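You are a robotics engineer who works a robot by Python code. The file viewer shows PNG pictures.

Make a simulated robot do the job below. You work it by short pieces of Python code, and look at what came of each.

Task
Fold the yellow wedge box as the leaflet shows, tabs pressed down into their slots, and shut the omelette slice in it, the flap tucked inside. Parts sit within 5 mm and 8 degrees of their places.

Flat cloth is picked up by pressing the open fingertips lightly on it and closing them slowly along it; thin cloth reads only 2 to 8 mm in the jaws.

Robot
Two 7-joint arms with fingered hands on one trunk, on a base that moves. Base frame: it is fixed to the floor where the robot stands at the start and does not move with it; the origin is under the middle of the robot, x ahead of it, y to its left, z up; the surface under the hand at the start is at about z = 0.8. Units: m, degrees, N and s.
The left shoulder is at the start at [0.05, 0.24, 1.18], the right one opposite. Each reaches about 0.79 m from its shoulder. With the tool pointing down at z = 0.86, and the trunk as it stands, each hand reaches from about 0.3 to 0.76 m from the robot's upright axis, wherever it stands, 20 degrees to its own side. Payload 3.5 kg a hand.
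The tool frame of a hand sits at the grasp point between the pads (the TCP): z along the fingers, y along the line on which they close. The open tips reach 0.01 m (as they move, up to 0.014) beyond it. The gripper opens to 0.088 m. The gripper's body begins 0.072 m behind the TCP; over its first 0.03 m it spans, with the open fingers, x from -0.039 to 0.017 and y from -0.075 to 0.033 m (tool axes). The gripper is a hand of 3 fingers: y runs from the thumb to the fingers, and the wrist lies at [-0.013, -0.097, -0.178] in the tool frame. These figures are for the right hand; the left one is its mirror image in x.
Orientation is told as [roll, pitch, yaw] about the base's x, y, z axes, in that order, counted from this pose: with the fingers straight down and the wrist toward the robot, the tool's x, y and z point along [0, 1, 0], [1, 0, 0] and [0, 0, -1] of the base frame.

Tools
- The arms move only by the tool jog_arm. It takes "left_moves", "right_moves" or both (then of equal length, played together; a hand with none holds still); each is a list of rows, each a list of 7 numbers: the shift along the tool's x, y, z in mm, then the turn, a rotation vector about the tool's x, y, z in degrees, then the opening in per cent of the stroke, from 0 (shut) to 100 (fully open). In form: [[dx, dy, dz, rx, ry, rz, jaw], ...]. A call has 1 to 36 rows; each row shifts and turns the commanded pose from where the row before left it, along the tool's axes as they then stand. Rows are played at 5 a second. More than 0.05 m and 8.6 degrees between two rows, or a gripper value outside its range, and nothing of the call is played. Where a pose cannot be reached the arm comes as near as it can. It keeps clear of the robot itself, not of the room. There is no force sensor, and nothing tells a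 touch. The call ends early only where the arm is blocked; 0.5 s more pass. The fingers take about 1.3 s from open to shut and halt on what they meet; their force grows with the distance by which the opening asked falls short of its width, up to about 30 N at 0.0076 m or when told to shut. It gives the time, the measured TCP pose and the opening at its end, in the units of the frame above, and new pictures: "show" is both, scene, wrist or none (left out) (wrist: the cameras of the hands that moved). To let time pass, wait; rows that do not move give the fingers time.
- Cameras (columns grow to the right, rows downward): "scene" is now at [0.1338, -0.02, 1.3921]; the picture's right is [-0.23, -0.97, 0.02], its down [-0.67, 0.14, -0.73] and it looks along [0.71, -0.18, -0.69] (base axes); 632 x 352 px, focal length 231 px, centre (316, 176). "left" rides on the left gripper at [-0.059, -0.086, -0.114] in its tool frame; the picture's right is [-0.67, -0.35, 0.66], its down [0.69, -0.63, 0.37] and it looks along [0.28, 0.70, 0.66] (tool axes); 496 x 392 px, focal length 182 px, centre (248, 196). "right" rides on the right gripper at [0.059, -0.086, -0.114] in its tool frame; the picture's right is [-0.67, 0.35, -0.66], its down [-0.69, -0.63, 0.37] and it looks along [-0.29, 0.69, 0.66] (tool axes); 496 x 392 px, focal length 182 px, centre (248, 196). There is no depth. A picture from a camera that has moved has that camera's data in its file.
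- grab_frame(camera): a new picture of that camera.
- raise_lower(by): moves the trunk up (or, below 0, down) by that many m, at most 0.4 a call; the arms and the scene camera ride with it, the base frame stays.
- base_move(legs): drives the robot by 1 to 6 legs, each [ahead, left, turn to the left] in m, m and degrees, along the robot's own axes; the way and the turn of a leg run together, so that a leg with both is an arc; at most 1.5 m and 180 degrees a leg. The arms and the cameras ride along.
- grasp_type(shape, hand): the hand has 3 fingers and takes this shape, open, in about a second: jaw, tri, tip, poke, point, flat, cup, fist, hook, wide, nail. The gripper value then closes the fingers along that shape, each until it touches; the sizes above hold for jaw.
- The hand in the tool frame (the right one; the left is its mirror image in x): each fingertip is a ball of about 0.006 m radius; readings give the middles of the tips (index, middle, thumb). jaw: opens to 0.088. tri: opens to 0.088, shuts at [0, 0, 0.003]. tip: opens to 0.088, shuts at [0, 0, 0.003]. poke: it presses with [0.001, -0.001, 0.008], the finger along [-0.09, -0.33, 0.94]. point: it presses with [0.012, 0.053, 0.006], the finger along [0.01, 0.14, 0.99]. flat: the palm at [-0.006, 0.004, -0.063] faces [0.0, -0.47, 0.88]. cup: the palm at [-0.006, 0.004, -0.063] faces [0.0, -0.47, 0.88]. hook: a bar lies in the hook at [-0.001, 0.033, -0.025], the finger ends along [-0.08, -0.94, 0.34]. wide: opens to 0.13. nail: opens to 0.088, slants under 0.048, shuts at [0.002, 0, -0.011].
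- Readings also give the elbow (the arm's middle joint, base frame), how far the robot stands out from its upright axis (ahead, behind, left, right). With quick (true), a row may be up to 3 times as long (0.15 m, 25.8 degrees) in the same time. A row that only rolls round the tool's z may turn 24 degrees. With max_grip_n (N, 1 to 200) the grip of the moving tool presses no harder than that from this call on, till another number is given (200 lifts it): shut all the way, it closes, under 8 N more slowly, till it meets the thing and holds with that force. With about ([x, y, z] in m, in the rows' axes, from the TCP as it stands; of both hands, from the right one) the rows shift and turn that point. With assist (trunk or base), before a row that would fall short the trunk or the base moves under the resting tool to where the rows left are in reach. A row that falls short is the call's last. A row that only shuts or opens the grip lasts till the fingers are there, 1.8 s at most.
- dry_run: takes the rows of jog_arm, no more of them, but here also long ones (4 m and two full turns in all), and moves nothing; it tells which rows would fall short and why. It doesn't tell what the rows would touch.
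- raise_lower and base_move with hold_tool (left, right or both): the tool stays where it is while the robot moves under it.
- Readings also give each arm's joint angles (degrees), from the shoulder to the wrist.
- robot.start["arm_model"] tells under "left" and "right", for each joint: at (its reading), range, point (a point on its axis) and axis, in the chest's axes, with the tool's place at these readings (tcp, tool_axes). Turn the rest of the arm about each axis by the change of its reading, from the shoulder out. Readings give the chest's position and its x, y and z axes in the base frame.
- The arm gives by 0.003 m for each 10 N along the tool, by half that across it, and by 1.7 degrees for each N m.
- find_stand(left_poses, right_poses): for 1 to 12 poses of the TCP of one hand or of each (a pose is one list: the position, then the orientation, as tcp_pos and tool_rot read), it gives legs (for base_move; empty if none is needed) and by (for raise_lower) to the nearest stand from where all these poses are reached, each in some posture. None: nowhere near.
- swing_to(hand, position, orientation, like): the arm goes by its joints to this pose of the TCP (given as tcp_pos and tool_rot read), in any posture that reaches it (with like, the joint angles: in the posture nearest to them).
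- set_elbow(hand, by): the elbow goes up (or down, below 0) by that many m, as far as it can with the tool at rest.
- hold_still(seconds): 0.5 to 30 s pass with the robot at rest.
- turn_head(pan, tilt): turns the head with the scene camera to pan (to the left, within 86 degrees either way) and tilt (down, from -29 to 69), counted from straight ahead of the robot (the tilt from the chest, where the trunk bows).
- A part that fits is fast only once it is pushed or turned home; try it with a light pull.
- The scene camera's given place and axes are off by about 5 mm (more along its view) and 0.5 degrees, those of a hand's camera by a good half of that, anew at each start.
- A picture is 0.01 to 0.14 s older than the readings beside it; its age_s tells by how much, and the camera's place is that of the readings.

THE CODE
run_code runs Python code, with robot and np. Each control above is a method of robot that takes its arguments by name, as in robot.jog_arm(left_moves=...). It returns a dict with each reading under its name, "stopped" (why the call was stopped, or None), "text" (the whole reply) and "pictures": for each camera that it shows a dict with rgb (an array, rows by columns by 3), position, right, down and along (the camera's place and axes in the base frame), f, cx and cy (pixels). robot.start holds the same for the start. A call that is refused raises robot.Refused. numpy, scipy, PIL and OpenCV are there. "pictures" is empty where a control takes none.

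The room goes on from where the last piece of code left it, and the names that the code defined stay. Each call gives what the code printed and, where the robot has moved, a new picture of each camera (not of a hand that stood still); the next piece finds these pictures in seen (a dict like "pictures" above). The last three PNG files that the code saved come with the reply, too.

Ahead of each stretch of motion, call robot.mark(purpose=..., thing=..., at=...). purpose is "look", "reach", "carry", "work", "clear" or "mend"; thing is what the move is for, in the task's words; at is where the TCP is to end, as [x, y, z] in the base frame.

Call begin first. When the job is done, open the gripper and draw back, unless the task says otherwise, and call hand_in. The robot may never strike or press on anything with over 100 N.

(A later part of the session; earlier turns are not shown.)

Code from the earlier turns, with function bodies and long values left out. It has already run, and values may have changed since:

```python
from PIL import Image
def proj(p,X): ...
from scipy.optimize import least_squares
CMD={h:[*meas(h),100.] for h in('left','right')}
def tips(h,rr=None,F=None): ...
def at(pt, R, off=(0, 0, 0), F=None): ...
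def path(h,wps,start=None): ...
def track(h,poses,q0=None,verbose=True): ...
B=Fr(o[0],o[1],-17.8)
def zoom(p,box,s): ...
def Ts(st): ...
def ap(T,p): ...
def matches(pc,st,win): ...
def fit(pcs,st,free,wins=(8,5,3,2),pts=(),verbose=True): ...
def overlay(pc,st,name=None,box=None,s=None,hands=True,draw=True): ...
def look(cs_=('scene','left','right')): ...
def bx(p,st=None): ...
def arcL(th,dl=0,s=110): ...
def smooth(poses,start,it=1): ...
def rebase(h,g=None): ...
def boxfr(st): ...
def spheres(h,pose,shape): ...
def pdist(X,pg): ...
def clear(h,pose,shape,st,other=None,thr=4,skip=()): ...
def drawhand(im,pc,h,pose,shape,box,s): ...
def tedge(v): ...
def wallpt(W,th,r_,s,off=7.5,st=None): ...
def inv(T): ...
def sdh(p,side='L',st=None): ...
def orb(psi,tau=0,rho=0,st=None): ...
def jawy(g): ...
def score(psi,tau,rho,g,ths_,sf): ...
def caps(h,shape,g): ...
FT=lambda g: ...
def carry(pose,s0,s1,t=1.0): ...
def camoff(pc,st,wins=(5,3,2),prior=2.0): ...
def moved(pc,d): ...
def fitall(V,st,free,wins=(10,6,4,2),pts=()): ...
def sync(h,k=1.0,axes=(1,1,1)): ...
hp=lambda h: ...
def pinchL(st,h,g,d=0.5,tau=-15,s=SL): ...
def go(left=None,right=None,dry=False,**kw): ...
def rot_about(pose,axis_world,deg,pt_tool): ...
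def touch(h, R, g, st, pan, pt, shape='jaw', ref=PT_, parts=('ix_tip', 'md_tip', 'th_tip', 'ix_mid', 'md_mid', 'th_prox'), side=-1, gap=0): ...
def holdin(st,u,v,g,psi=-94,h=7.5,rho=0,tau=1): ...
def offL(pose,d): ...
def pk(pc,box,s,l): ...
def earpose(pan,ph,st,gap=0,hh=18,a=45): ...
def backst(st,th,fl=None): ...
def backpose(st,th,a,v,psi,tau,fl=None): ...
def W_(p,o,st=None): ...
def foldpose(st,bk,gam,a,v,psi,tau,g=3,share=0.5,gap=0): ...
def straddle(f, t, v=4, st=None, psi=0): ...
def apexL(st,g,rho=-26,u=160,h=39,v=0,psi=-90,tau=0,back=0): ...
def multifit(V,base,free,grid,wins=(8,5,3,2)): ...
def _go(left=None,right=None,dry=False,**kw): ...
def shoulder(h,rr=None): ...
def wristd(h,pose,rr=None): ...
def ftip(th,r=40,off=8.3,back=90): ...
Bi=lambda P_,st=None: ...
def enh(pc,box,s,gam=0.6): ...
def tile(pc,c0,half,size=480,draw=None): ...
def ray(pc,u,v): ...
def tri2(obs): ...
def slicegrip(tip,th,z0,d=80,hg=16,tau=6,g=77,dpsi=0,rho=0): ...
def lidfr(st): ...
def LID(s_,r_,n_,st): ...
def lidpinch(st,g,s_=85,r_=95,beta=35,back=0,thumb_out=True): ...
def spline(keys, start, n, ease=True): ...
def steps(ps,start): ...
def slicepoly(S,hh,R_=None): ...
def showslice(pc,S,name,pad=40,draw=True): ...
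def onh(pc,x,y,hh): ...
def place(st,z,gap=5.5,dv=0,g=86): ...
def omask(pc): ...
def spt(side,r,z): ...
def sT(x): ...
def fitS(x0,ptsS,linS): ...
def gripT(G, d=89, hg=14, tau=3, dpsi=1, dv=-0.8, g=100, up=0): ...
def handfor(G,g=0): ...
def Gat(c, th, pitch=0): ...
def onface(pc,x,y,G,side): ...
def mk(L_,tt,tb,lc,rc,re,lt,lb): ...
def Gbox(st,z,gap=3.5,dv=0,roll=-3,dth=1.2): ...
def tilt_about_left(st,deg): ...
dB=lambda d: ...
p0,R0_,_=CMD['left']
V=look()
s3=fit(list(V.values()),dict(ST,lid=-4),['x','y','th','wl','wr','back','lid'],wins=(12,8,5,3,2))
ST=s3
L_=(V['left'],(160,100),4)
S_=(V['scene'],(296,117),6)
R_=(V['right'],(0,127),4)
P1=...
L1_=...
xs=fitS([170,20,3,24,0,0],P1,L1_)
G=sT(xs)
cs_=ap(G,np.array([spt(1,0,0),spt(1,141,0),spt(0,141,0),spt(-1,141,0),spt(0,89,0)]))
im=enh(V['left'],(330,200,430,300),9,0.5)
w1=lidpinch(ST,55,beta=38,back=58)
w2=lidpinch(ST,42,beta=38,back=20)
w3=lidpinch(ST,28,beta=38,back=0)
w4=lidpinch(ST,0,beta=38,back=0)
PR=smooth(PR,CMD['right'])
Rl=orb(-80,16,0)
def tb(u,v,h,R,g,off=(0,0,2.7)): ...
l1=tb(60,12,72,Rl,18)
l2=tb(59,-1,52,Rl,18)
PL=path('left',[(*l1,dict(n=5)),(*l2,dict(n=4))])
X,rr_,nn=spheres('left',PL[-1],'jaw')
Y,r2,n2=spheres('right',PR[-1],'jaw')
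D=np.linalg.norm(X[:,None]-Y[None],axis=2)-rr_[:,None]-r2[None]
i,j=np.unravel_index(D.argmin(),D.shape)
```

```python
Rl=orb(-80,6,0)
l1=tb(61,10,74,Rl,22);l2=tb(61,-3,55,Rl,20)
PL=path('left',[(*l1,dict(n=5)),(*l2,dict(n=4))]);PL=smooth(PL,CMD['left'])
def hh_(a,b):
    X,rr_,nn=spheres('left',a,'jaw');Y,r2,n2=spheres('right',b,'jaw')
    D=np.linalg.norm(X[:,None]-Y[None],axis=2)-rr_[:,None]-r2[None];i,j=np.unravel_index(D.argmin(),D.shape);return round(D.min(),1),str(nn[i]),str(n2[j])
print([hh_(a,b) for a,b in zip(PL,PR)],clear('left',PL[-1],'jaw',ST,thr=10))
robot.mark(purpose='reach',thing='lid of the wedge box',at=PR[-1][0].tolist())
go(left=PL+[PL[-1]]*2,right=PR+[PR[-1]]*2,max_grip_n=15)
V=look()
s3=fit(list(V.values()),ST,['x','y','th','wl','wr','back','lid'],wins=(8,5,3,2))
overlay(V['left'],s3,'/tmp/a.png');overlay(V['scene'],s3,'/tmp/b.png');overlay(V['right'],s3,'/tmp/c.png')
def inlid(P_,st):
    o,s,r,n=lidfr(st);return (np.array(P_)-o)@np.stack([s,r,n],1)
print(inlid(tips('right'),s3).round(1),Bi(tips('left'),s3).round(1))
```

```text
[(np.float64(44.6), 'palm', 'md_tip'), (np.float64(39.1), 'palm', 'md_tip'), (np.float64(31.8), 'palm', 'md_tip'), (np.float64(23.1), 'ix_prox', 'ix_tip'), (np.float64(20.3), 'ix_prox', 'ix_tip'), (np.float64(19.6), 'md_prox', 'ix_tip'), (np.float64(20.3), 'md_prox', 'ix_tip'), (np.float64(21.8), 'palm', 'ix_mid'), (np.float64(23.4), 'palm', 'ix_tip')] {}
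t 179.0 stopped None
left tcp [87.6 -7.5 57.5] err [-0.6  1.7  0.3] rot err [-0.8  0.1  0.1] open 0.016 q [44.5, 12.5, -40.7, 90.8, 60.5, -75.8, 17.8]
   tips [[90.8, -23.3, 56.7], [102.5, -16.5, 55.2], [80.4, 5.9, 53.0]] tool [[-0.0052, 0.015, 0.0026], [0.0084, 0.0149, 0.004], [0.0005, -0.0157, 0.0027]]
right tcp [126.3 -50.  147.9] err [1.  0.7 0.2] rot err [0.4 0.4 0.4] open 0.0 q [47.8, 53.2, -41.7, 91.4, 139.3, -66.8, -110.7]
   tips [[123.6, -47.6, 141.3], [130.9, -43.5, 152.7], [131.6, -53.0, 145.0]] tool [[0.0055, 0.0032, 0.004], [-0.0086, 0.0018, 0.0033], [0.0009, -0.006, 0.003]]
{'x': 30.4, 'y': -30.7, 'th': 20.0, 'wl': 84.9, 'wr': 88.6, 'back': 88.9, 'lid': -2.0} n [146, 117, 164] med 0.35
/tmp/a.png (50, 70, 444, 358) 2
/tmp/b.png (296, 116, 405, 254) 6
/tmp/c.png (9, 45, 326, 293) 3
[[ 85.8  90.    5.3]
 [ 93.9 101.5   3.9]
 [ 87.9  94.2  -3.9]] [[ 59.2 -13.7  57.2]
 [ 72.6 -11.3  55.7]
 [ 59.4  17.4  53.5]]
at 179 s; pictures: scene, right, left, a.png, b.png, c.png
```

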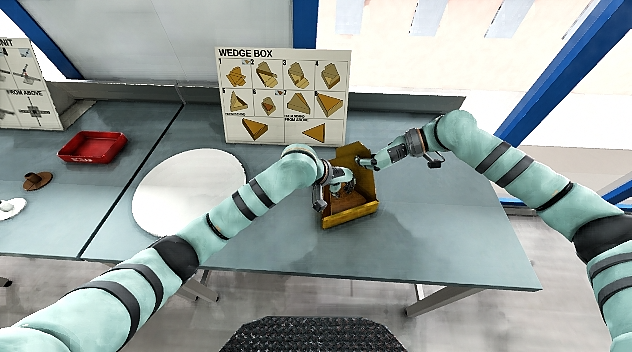

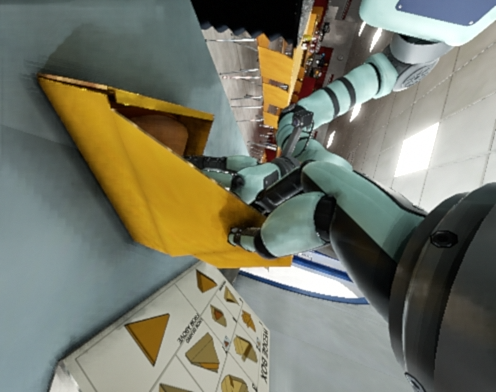

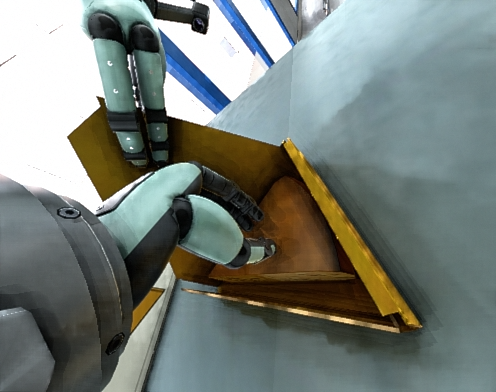

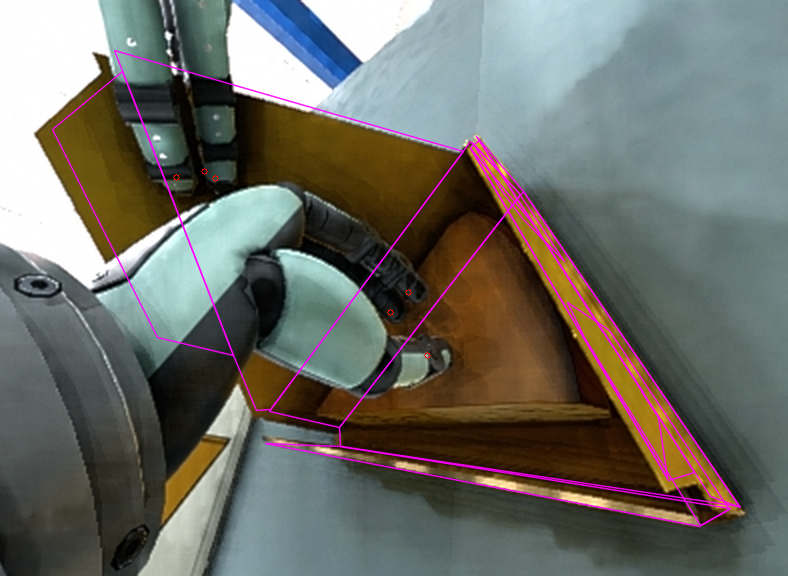

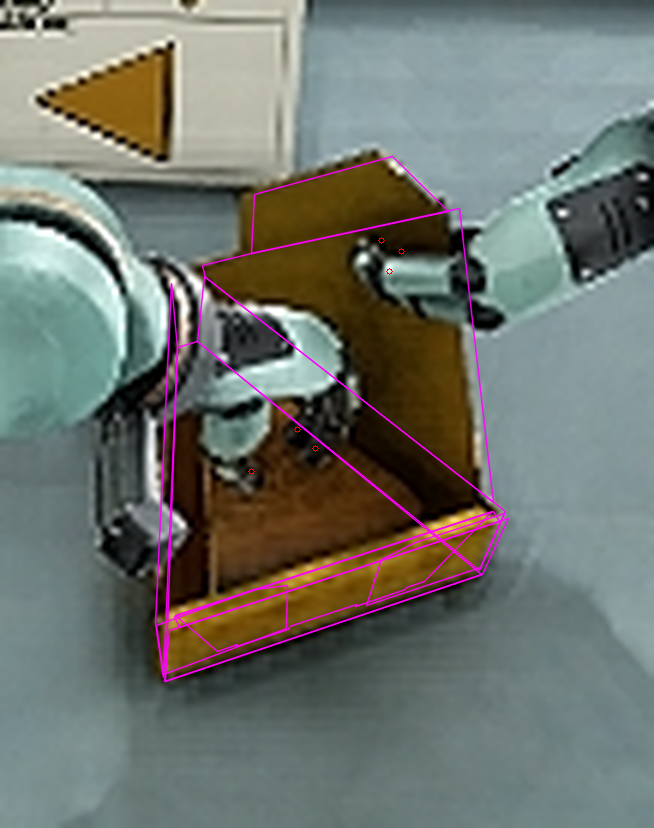

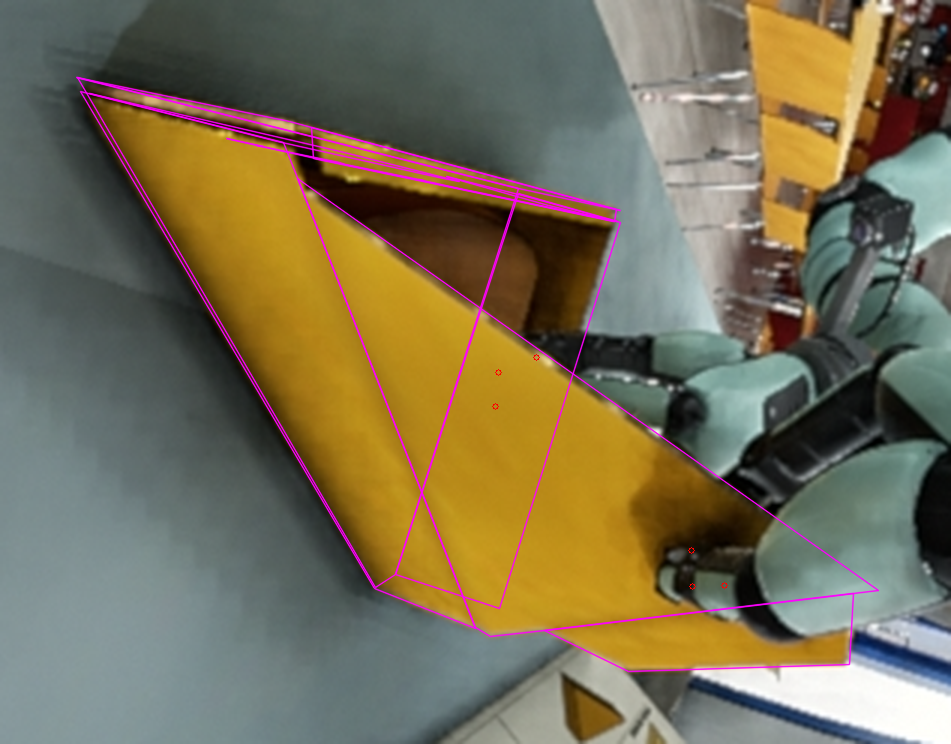

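```python
p0,R0_,g0=CMD['left'];Gb=Ts(ST)['floor'][:3,:3];pc3=V['left']
robot.mark(purpose='work',thing='omelette slice, slid to the middle of the box',at=(p0+dB([10,4,-13])).tolist())
PL=path('left',[(p0+dB([0,0,-8]),R0_,g0,dict(n=1)),(p0+dB([0,0,-13]),R0_,g0,dict(n=2)),(p0+dB([10.5,4,-13]),R0_,g0,dict(n=4))])
go(left=PL)
V=look()
s3=fit(list(V.values()),dict(ST,wl=90),['x','y','th','wr','back','lid'],wins=(8,5,3,2))
Image.fromarray(np.hstack([zoom(pc3,(180,120,440,350),3),zoom(V['left'],(180,120,440,350),3)])).save('/tmp/a.png')
overlay(V['scene'],s3,'/tmp/b.png',draw=False)
print(Bi(tips('left'),s3).round(1))
```

```text
t 181.0 stopped None
left tcp [94.1 -2.1 49. ] err [-2.7 -0.2  4.8] rot err [-1.   0.3  0. ] open 0.0182 q [45.3, 13.5, -41.4, 88.1, 61.5, -72.6, 15.4]
   tips [[97.2, -17.8, 48.2], [109.0, -11.1, 46.6], [85.1, 9.0, 46.1]] tool [[-0.0052, 0.015, 0.0026], [0.0084, 0.0149, 0.004], [-0.0022, -0.0143, 0.0013]]
right tcp [124.4 -48.4 147.5] err [-0.9  2.3 -0.2] rot err [0.5 0.4 0.2] open 0.0 q [47.8, 53.0, -41.6, 91.1, 139.4, -66.9, -110.8]
   tips [[120.3, -49.7, 138.3], [129.1, -41.9, 152.4], [130.2, -52.1, 143.7]] tool [[0.0097, 0.0013, 0.0027], [-0.0086, 0.0018, 0.0033], [0.0016, -0.0069, 0.0034]]
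{'x': 34.8, 'y': -27.7, 'th': 19.8, 'wr': 91.4, 'back': 81.9, 'lid': -4.9} n [155, 126, 164] med 0.62
/tmp/b.png (296, 116, 405, 252) 6
[[ 62.1 -11.8  48.7]
 [ 75.5  -9.4  47.1]
 [ 59.8  17.5  46.6]]
at 181 s; pictures: scene, left, a.png, b.png
```

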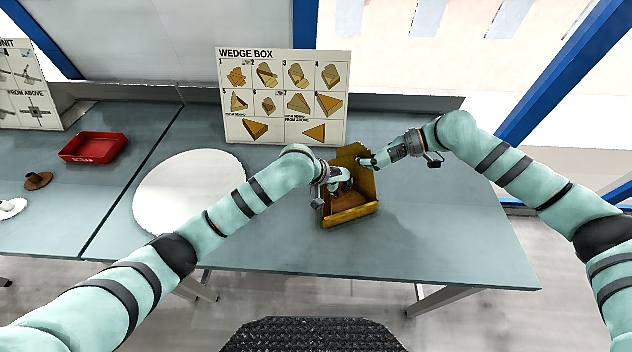

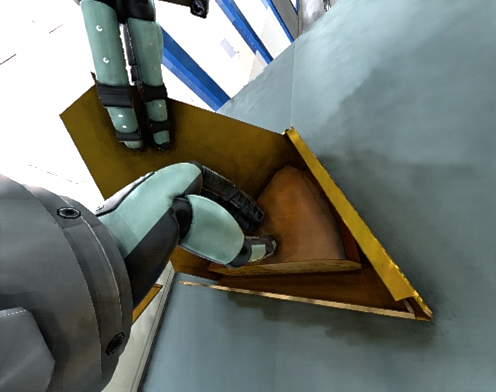

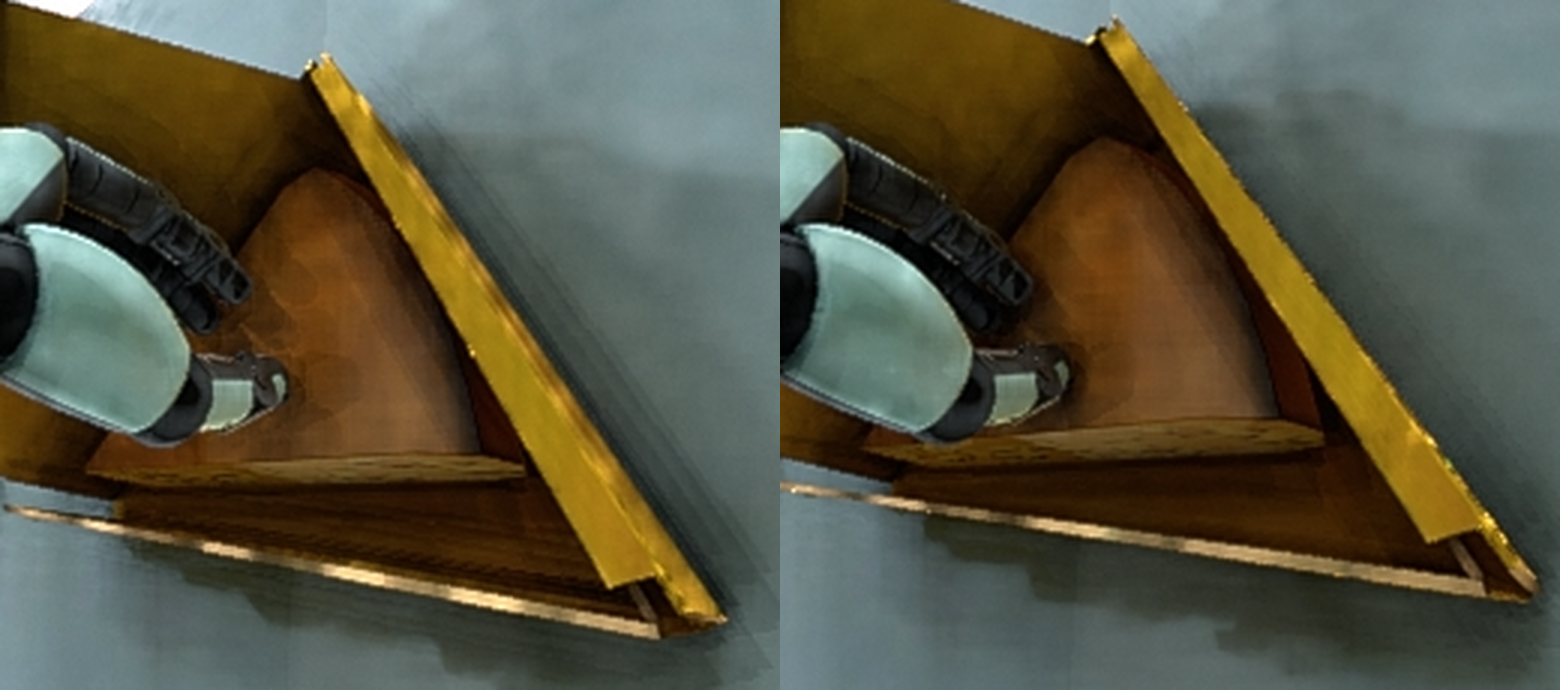

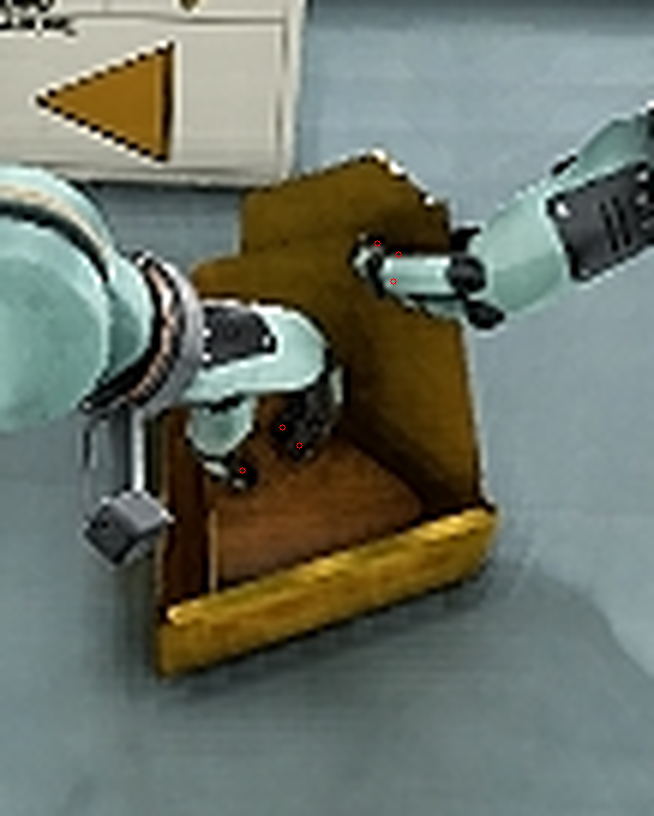

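```python
def slice_in_box(pc,b,s,tt,lc,rc,rk,re,lt,corners):
    L_=(pc,b,s)
    P1=[(L_,spt(1,0,31),*tt),(L_,spt(1,141.5,13),*lc),(L_,spt(-1,138,24.5),*rc),(L_,spt(-1,124,31),*rk)]
    L1_=[(L_,(spt(-1,20,31),spt(-1,120,31)),*re)]+[(L_,(spt(1,20,31),spt(1,120,31)),*a) for a in lt]
    def f(x):
        G=sT([x[0],x[1],6.5,x[2],0,0]);o=[]
        for (pc_,b_,s_),p,u,v in P1: o+=list(proj(pc_,B.w(ap(G,p)))-[b_[0]+u/s_,b_[1]+v/s_])
        for (pc_,b_,s_),(p,q),u,v in L1_:
            a,c=proj(pc_,B.w(ap(G,np.array([p,q]))));d=(c-a)/np.linalg.norm(c-a);w=np.array([b_[0]+u/s_,b_[1]+v/s_])-a;o.append(d[0]*w[1]-d[1]*w[0])
        return np.array(o)
    r=least_squares(f,[170,20,22],loss='soft_l1');G=sT([r.x[0],r.x[1],6.5,r.x[2],0,0])
    st=fit([pc],dict(ST,wl=88,back=87,lid=-1,wr=88.5),['x','y','th'],wins=(8,5,3),pts=pk(pc,b,s,corners))
    print(r.x.round(1),r.fun.round(1));print('in box',Bi(ap(G,np.array([spt(0,0,0),spt(0,89,0),spt(0,141,0)])),st).round(1),'yaw',round(r.x[2]-st['th'],1))
slice_in_box(pc3,(180,120),3,(86,470),(527,470),(318,169),(282,192),(238,248),[(300,460),(470,455)],[('floor',(0,80.3,0),720,622)])
slice_in_box(V['left'],(180,120),3,(83,450),(543,437),(330,138),(290,163),(228,240),[(300,431),(470,418)],[('floor',(0,80.3,0),750,592)])
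```

```text
{'x': 29.4, 'y': -27.9, 'th': 20.2} n [140] med 0.41
[169.3  23.   22.8] [ 0.3  0.1 -1.6 -0.5  1.   0.8  1.6  0.9 -2.8 -0.3  0.6]
in box [[148.9  -0.6   7. ]
 [ 60.   -4.7   7. ]
 [  8.   -7.    7. ]] yaw 2.6
{'x': 29.4, 'y': -27.1, 'th': 20.0} n [124] med 0.29
[168.7  23.4  22.6] [ 0.  -0.4 -0.1 -0.3 -0.9  0.3  0.6 -0.1 -2.  -0.2 -0.1]
in box [[ 1.482e+02 -1.000e-01  7.000e+00]
 [ 5.930e+01 -4.200e+00  7.000e+00]
 [ 7.300e+00 -6.600e+00  7.000e+00]] yaw 2.6
at 181 s; pictures: none, as the robot has not moved
```

```python
ST=dict(ST,x=29.7,y=-27.6,th=20.1,wl=88,wr=88.5,back=86.5,lid=-1.5)
def thumbat(P_,R,g): return [at(P_,R,(0,-jawy(g),2.5)),R,g]
Rl=orb(-78,24,-16)
a0=[CMD['left'][0]+dB([-5,-1,14]),CMD['left'][1],20]
a1=thumbat(bx((27,-6,62)),Rl,26);a2=thumbat(bx((18,-10,46)),Rl,26)
PL=path('left',[(*a0,dict(n=1)),(*a1,dict(n=4)),(*a2,dict(n=3))]);PL=smooth(PL,CMD['left'])
p0,R0_,_=CMD['right'];o,s_,r_,n_=lidfr(ST);d=B.R@(11*(-0.721*s_-0.693*r_))/1000
PR=[[p0,R0_,15]]+path('right',[(p0+d,R0_,15,dict(n=3)),(p0+d,R0_,0,dict(n=2))],start=[p0,R0_,15]);PR+=[PR[-1]]*2
for a,b in zip(PL,PR): print(Bi(B.l(a[0])).round(),round(wristd('left',a)),clear('left',a,'jaw',ST,thr=6),hh_(a,b))
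X,rr_,nn=spheres('left',a2,'jaw');print({n:Bi(X[nn==n][0]).round(1) for n in('th_tip','ix_tip','md_tip')})
track('left',PL[-1:]);
```

```text
[66. -1. 56.] 461 {} (np.float64(19.9), 'palm', 'ix_tip')
[58. -5. 62.] 457 {} (np.float64(20.6), 'md_prox', 'ix_tip')
[ 49. -10.  65.] 455 {} (np.float64(17.6), 'md_prox', 'ix_tip')
[ 40. -16.  68.] 454 {} (np.float64(14.3), 'md_prox', 'ix_tip')
[ 32. -20.  69.] 456 {} (np.float64(17.1), 'md_prox', 'ix_tip')
[ 28. -22.  66.] 456 {} (np.float64(20.8), 'ix_prox', 'ix_prox')
[ 25. -23.  61.] 458 {} (np.float64(24.5), 'ix_prox', 'ix_prox')
[ 22. -25.  55.] 459 {} (np.float64(26.9), 'palm', 'ix_prox')
{'th_tip': array([ 18., -10.,  46.]), 'ix_tip': array([ 19.9, -41.8,  61.5]), 'md_tip': array([ 33.2, -40.8,  57.6])}
[ 35.  11. -37.  88.  71. -54.  -2.] 0.0 [-172.  325.  129.]
at 181 s; pictures: none, as the robot has not moved
```

```python
robot.mark(purpose='reach',thing='crust of the omelette slice, and the lid beside its crease',at=PL[-1][0].tolist())
go(left=PL,right=PR)
V=look()
s3=fit(list(V.values()),ST,['x','y','th','wr','back','lid'],wins=(8,5,3,2))
overlay(V['left'],s3,'/tmp/a.png',draw=False);overlay(V['scene'],s3,'/tmp/b.png',draw=False);overlay(V['right'],s3,'/tmp/c.png')
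print(inlid(tips('right'),s3).round(1),Bi(tips('left'),s3).round(1))
```

```text
t 183.1 stopped None
left tcp [ 58.  -42.1  56.2] err [-0.8  1.3  1.3] rot err [-0.8  0.1  0.3] open 0.0192 q [36.2, 12.7, -39.4, 89.8, 71.4, -51.8, -0.8]
   tips [[62.2, -59.4, 61.1], [74.3, -53.0, 57.8], [49.4, -29.5, 46.4]] tool [[-0.0048, 0.0173, 0.0041], [0.0092, 0.017, 0.0035], [0.0003, -0.018, 0.0026]]
right tcp [120.1 -54.2 139.8] err [ 0.8  1.7 -0.3] rot err [0.4 0.4 0.3] open 0.0 q [46.1, 53.7, -41.1, 92.1, 139.3, -66.8, -111.7]
   tips [[116.9, -51.9, 133.8], [123.8, -46.3, 145.1], [125.1, -57.6, 137.8]] tool [[0.0053, 0.0035, 0.0033], [-0.0091, 0.0035, 0.0033], [0.0005, -0.006, 0.0021]]
{'x': 29.3, 'y': -27.3, 'th': 19.7, 'wr': 85.4, 'back': 88.1, 'lid': 1.5} n [142, 111, 180] med 0.35
/tmp/a.png (64, 88, 396, 392) 3
/tmp/b.png (296, 116, 404, 254) 6
/tmp/c.png (34, 63, 333, 298) 3
[[76.9 82.6  5.5]
 [85.8 93.9  5.5]
 [79.  87.1 -4. ]] [[ 20.2 -41.3  61.6]
 [ 33.7 -39.4  58.3]
 [ 18.2  -8.8  46.9]]
at 183 s; pictures: scene, right, left, a.png, b.png, c.png
```

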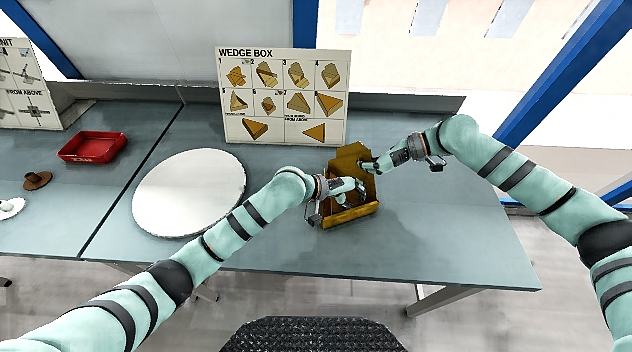

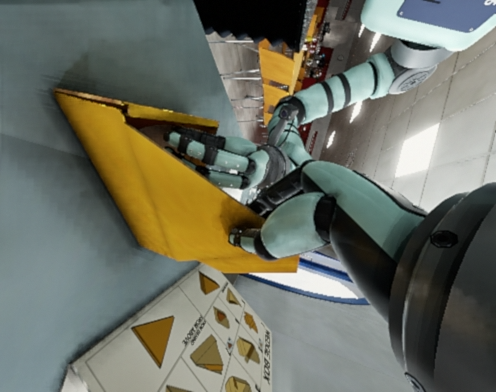

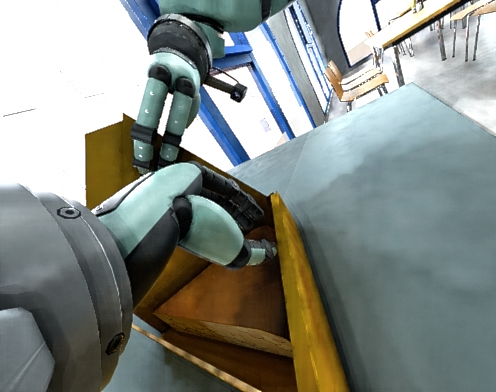

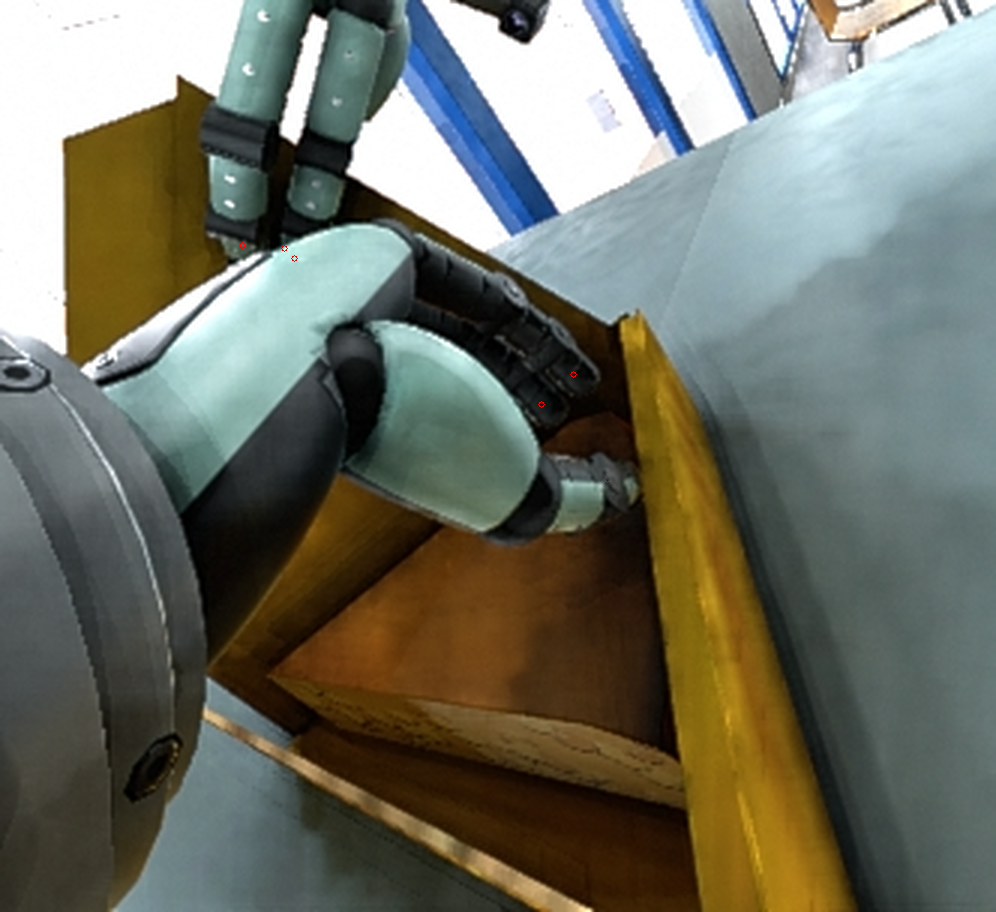

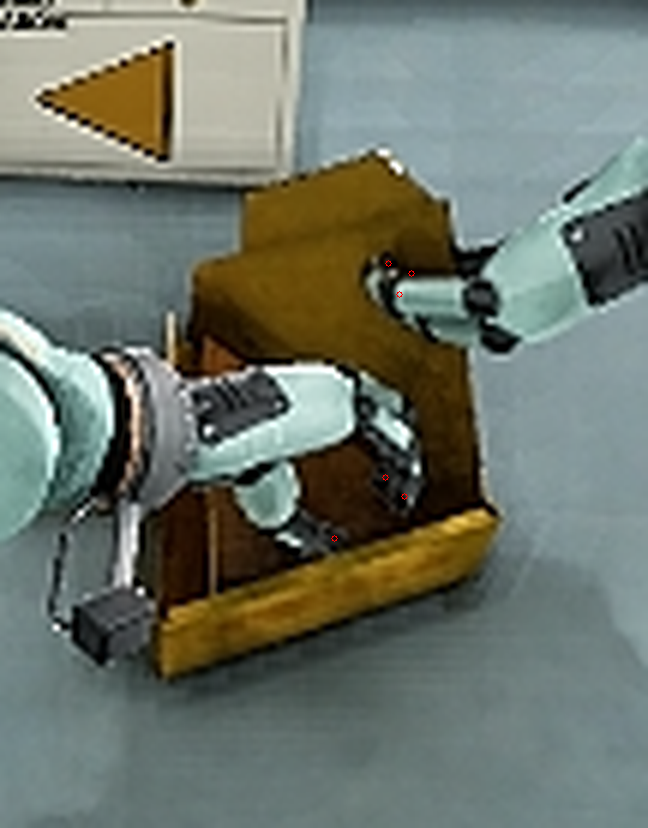

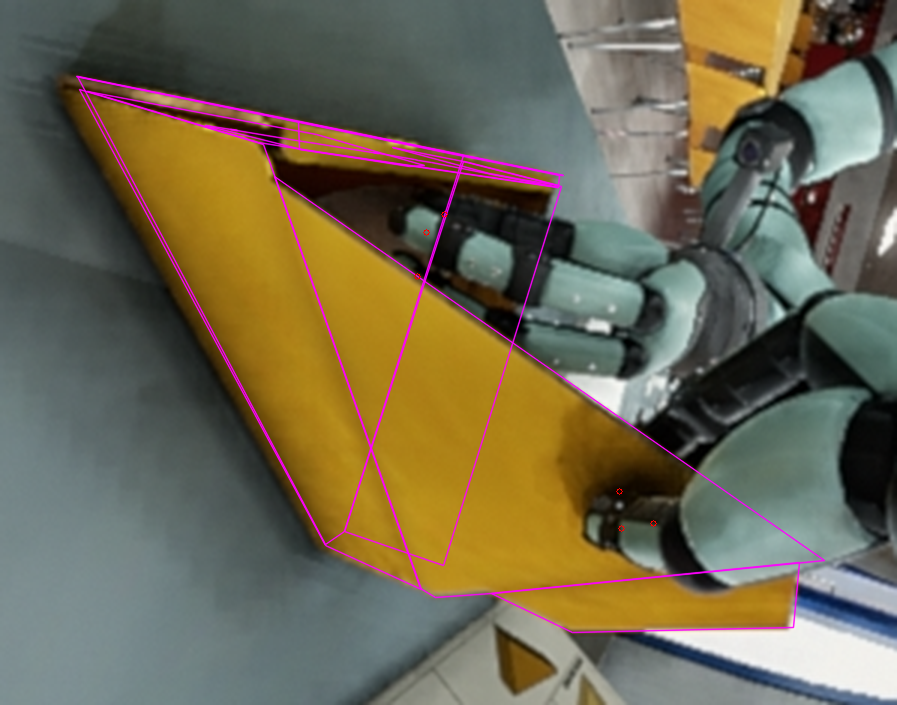

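```python
p0,R0_,g0=CMD['left'];Gb=Ts(ST)['floor'][:3,:3];pc3=V['left']
robot.mark(purpose='work',thing='omelette slice, pushed to the middle of the box',at=(p0+dB([9,6,-5])).tolist())
PL=path('left',[(p0+dB([-1.5,0,-5]),R0_,g0,dict(n=2)),(p0+dB([9,6,-5.5]),R0_,g0,dict(n=4))])
go(left=PL)
V=look()
s3=fit(list(V.values()),ST,['x','y','th','wr','back','lid'],wins=(8,5,3,2))
Image.fromarray(np.hstack([zoom(pc3,(120,170,350,392),4),zoom(V['left'],(120,170,350,392),4)])).save('/tmp/a.png')
overlay(V['scene'],s3,'/tmp/b.png',draw=False)
print(Bi(tips('left'),s3).round(1))
```

```text
t 184.8 stopped None
left tcp [ 63.  -36.1  52.2] err [-2.1 -1.4  2.8] rot err [-0.9  0.4  0. ] open 0.0231 q [36.2, 13.5, -39.2, 88.8, 73.5, -51.2, -2.9]
   tips [[67.1, -53.4, 57.1], [79.2, -47.1, 53.8], [52.4, -25.7, 43.5]] tool [[-0.0048, 0.0173, 0.0041], [0.0092, 0.017, 0.0035], [-0.0026, -0.0168, 0.0028]]
right tcp [119.9 -54.2 139.9] err [ 0.6  1.7 -0.2] rot err [0.5 0.3 0.3] open 0.0 q [46.1, 53.6, -41.1, 92.0, 139.3, -66.8, -111.8]
   tips [[117.1, -52.3, 135.0], [122.9, -46.3, 144.8], [124.9, -57.5, 137.9]] tool [[0.0044, 0.003, 0.0026], [-0.0084, 0.0039, 0.0031], [0.0005, -0.006, 0.0021]]
{'x': 33.4, 'y': -26.5, 'th': 16.8, 'wr': 89.0, 'back': 87.7, 'lid': -1.0} n [145, 105, 155] med 0.45
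/tmp/b.png (295, 116, 404, 251) 7
[[ 24.5 -35.4  57.6]
 [ 37.9 -32.9  54.3]
 [ 18.4  -4.7  44. ]]
at 185 s; pictures: scene, left, a.png, b.png
```

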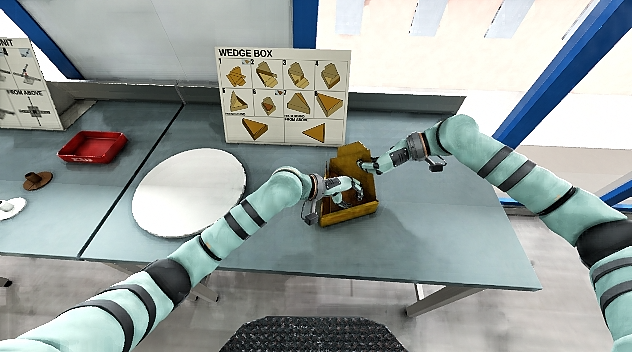

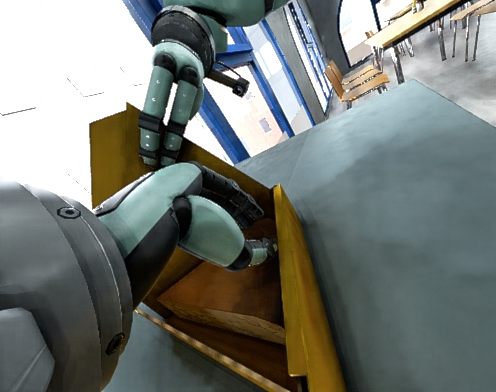

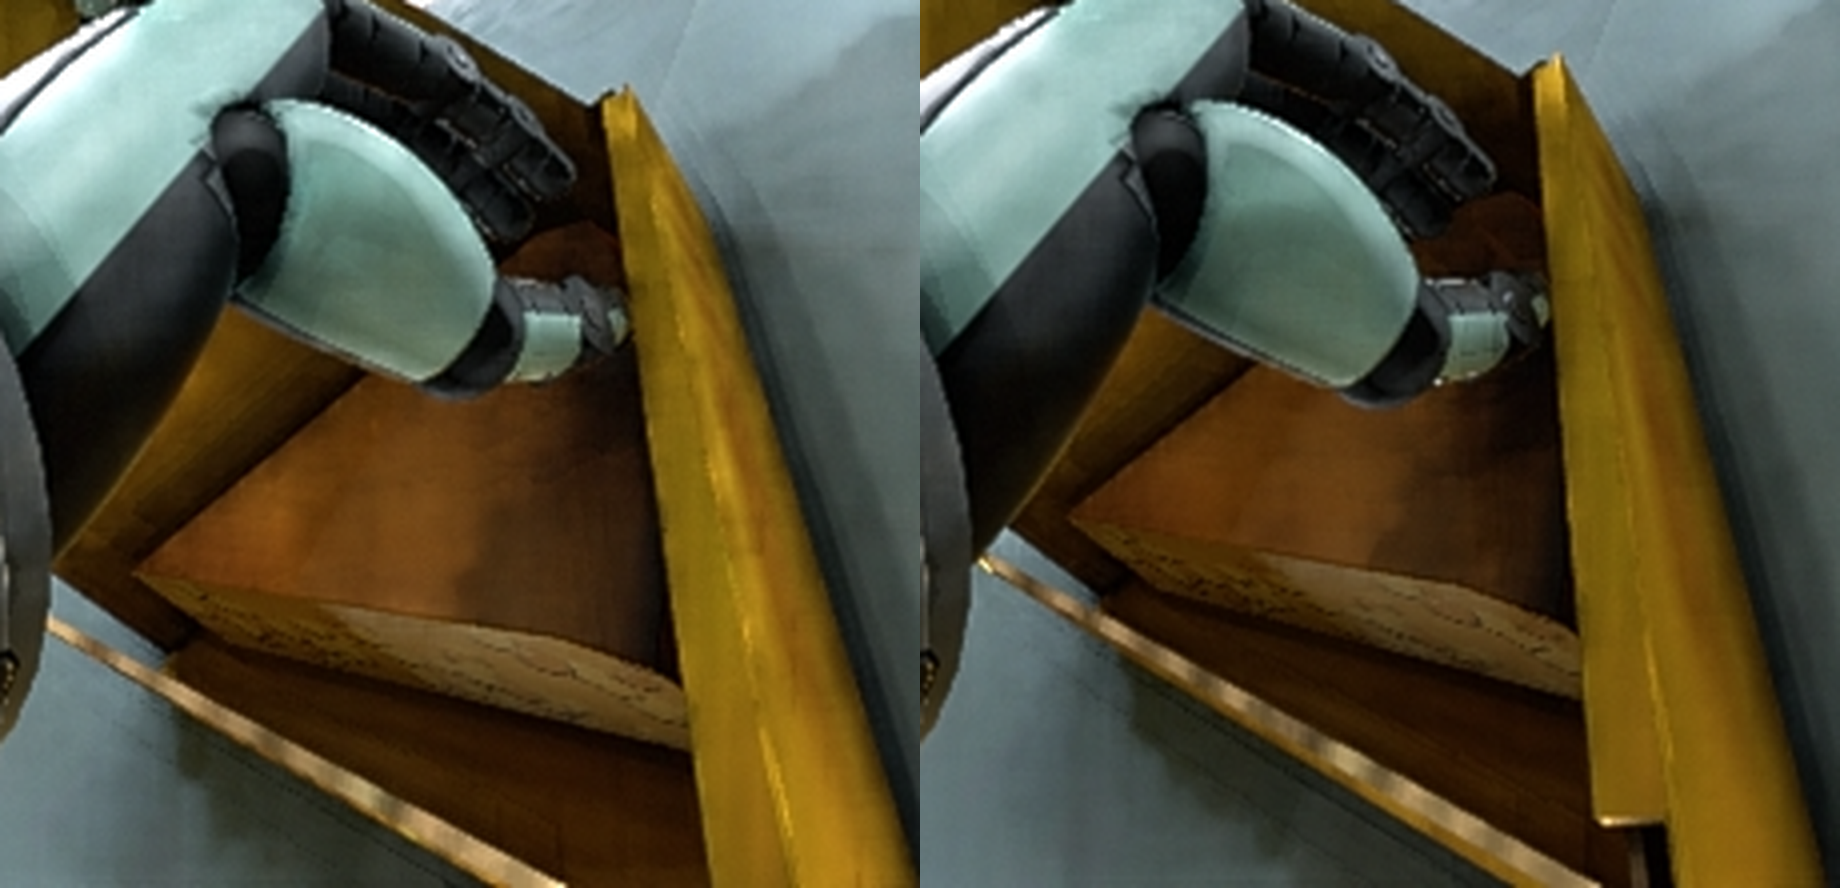

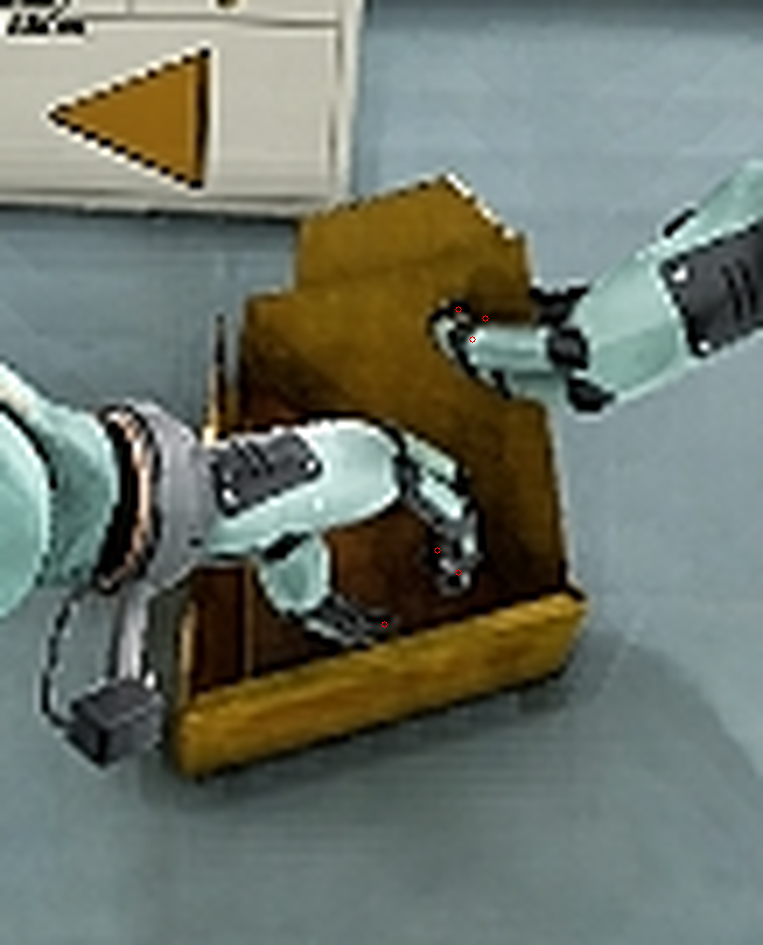

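```python
ST=s3;Gb=Ts(ST)['floor'][:3,:3]
p0,R0_,g0=CMD['left'];pr,Rr,gr=CMD['right'];pc3=V['left']
PR=path('right',[(pr+[0,0,-0.0045],Rr,0,dict(n=2))])
PL=[[p0+dB([0,0,0.5]),R0_,g0]]*2+path('left',[(p0+dB([8,3.5,0.5]),R0_,g0,dict(n=4))])
go(left=PL,right=PR)
V=look()
s3=fit(list(V.values()),ST,['x','y','th','wr','back','lid'],wins=(8,5,3,2))
Image.fromarray(np.hstack([zoom(pc3,(120,170,350,392),4),zoom(V['left'],(120,170,350,392),4)])).save('/tmp/a.png')
overlay(V['scene'],s3,'/tmp/b.png',draw=False)
print(Bi(tips('left'),s3).round(1))
```

```text
t 186.5 stopped None
left tcp [ 69.1 -29.1  54. ] err [-2.6 -0.1  4.1] rot err [-0.9  0.3  0.2] open 0.0216 q [37.0, 14.2, -38.7, 87.7, 75.6, -51.2, -4.3]
   tips [[73.3, -46.3, 58.9], [85.4, -40.0, 55.6], [59.9, -17.0, 43.6]] tool [[-0.0048, 0.0173, 0.0041], [0.0092, 0.017, 0.0035], [-0.0003, -0.0181, 0.0034]]
right tcp [118.4 -53.  139.2] err [-0.8  2.9  3.6] rot err [0.5 0.1 0.2] open 0.0 q [46.6, 54.0, -42.4, 91.9, 139.9, -65.6, -113.0]
   tips [[114.7, -51.1, 133.4], [122.2, -44.4, 144.2], [123.4, -56.3, 137.2]] tool [[0.0056, 0.0036, 0.0026], [-0.0091, 0.0039, 0.0039], [0.0005, -0.006, 0.0021]]
{'x': 33.2, 'y': -25.8, 'th': 16.5, 'wr': 86.2, 'back': 88.6, 'lid': 3.4} n [146, 126, 156] med 0.31
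/tmp/b.png (295, 117, 404, 251) 7
[[ 32.6 -31.1  59.4]
 [ 46.  -28.5  56.1]
 [ 28.1   0.8  44.1]]
at 187 s; pictures: scene, left, a.png, b.png
```

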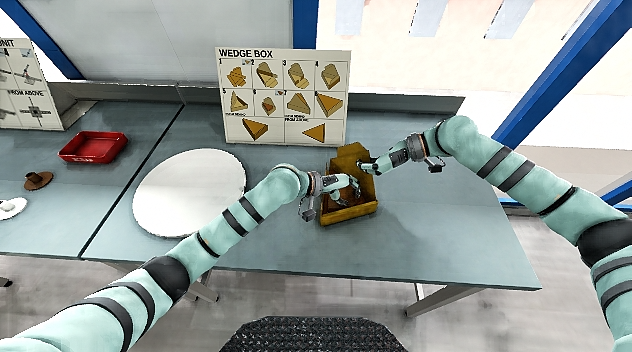

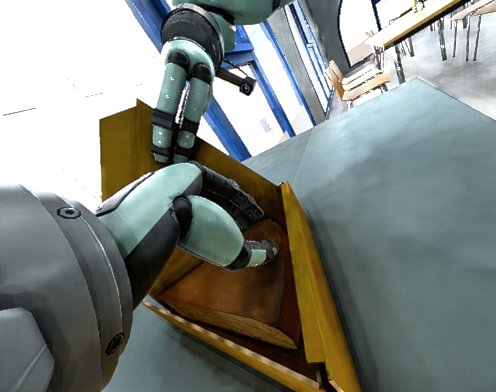

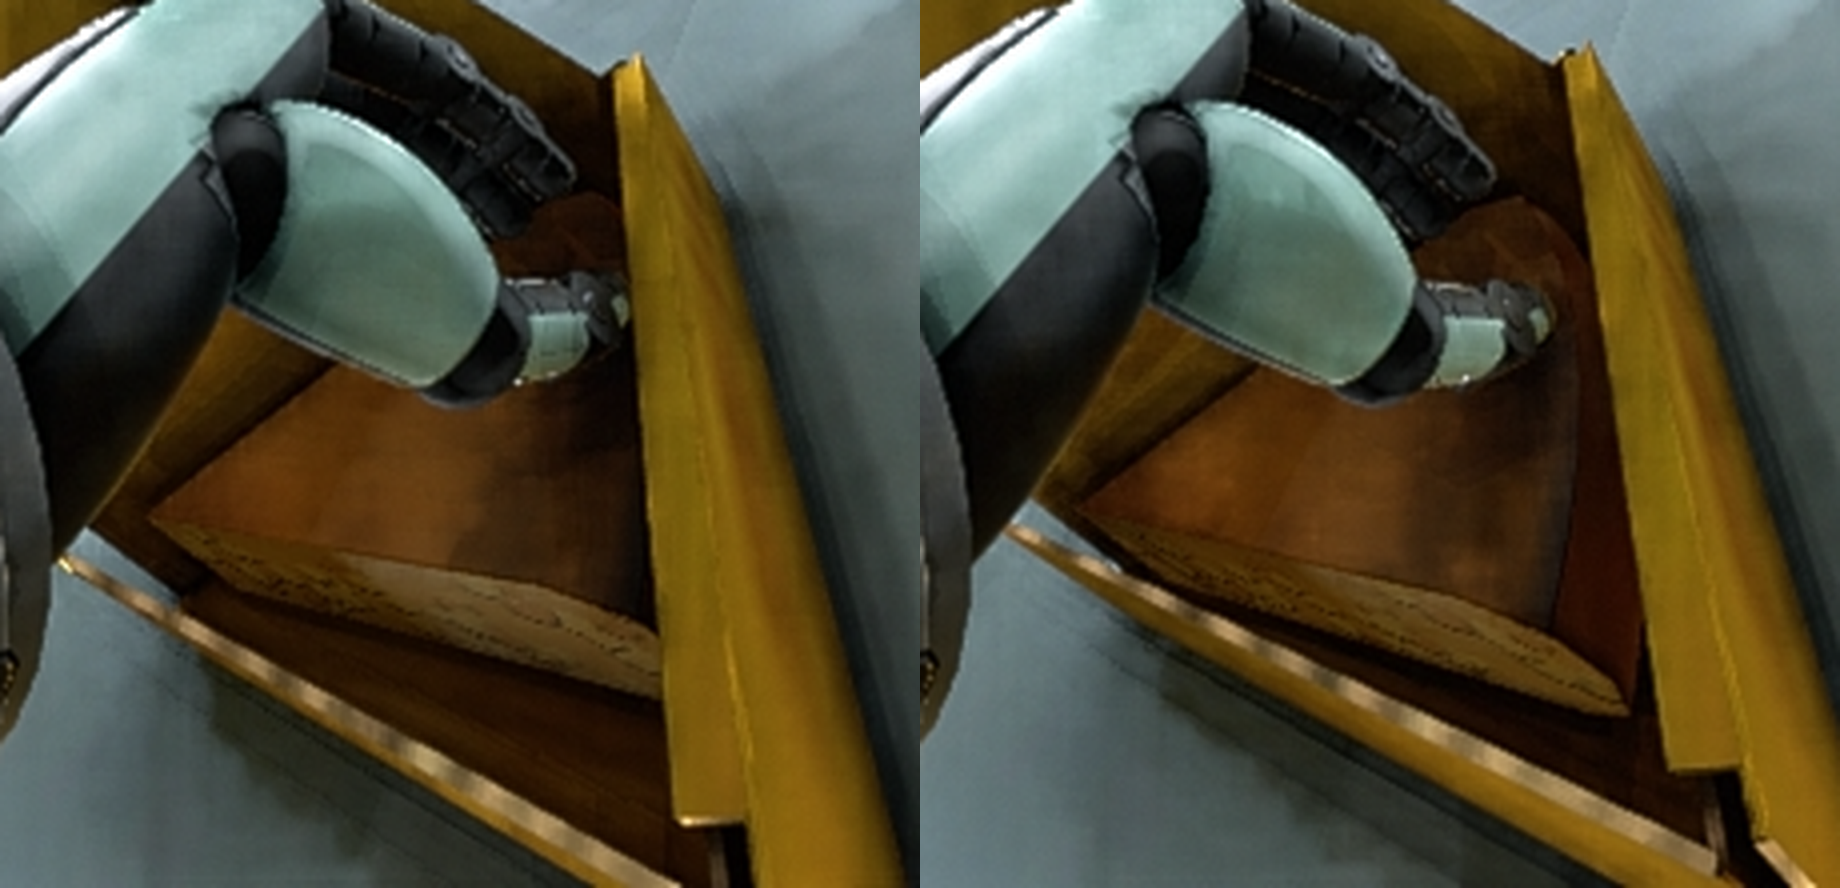

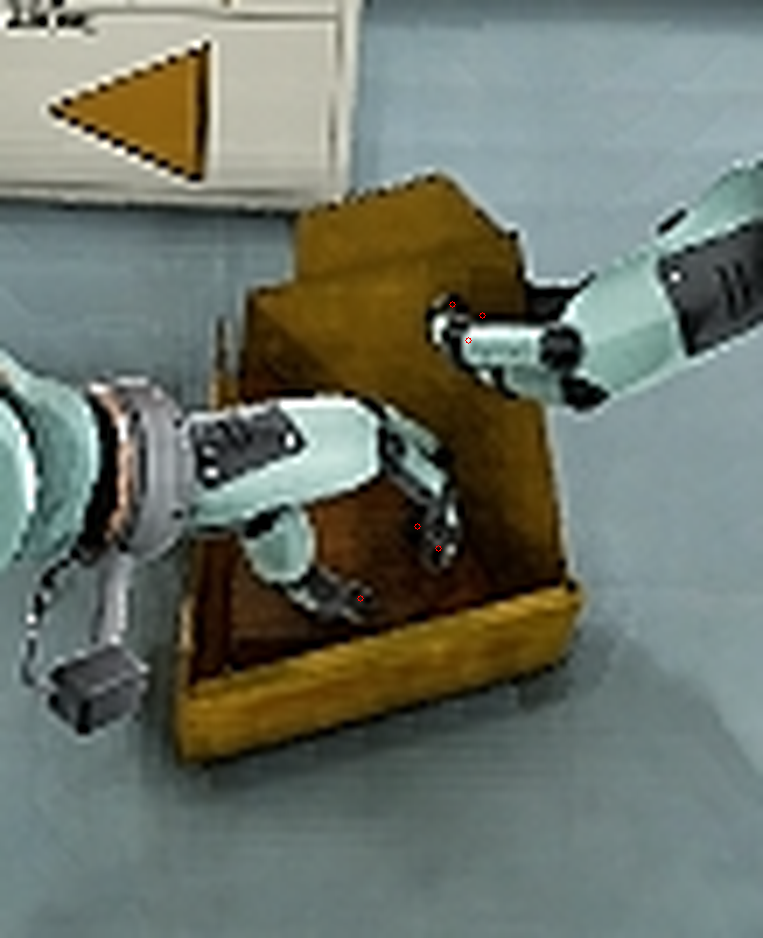

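```python
s4=fit(list(V.values()),s3,['x','y','th','rx','ry','z','wr','wl','back','lid'],wins=(8,5,3,2))
L_=(V['left'],(120,170),4)
P1=[(L_,spt(1,0,31),163,512),(L_,spt(1,141.5,13),710,715),(L_,spt(-1,138,24.5),600,197),(L_,spt(1,0,-6),245,583)]
L1_=[(L_,(spt(-1,20,31),spt(-1,120,31)),335,370),(L_,(spt(1,20,31),spt(1,120,31)),380,558),(L_,(spt(1,20,31),spt(1,120,31)),530,590),(L_,(spt(1,20,-6),spt(1,120,-6)),480,668)]
xs=fitS([180,22,6.5,17,0,0],P1,L1_);G=sT(xs)
for st in (s3,s4): print('in box',Bi(ap(G,np.array([spt(0,0,0),spt(0,89,0),spt(0,141,0),spt(1,141,0)])),st).round(1).tolist(),'yaw',round(xs[3]-st['th'],1))
overlay(V['left'],s4,'/tmp/a.png');overlay(V['right'],s4,'/tmp/b.png')
```

```text
{'x': 33.1, 'y': -25.7, 'th': 16.3, 'rx': -2.3, 'ry': 0.8, 'z': -0.6, 'wr': 85.2, 'wl': 92.7, 'back': 88.0, 'lid': 3.5} n [163, 148, 149] med 0.3
[178.2  23.9  12.8  18.4  -1.2   1. ] [-3.3 -1.7 -0.1 -4.6  3.3  0.1  0.6  1.  -0.3 -0.8 -2.   0.7]
in box [[153.2, 6.4, 13.3], [64.2, 3.4, 11.4], [12.3, 1.7, 10.3], [21.2, 56.0, 11.4]] yaw 1.9
in box [[153.0, 6.3, 15.8], [64.1, 3.1, 12.5], [12.2, 1.2, 10.6], [20.8, 55.4, 14.1]] yaw 2.2
/tmp/a.png (73, 77, 400, 392) 3
/tmp/b.png (36, 62, 332, 302) 3
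at 187 s; pictures: a.png, b.png
```

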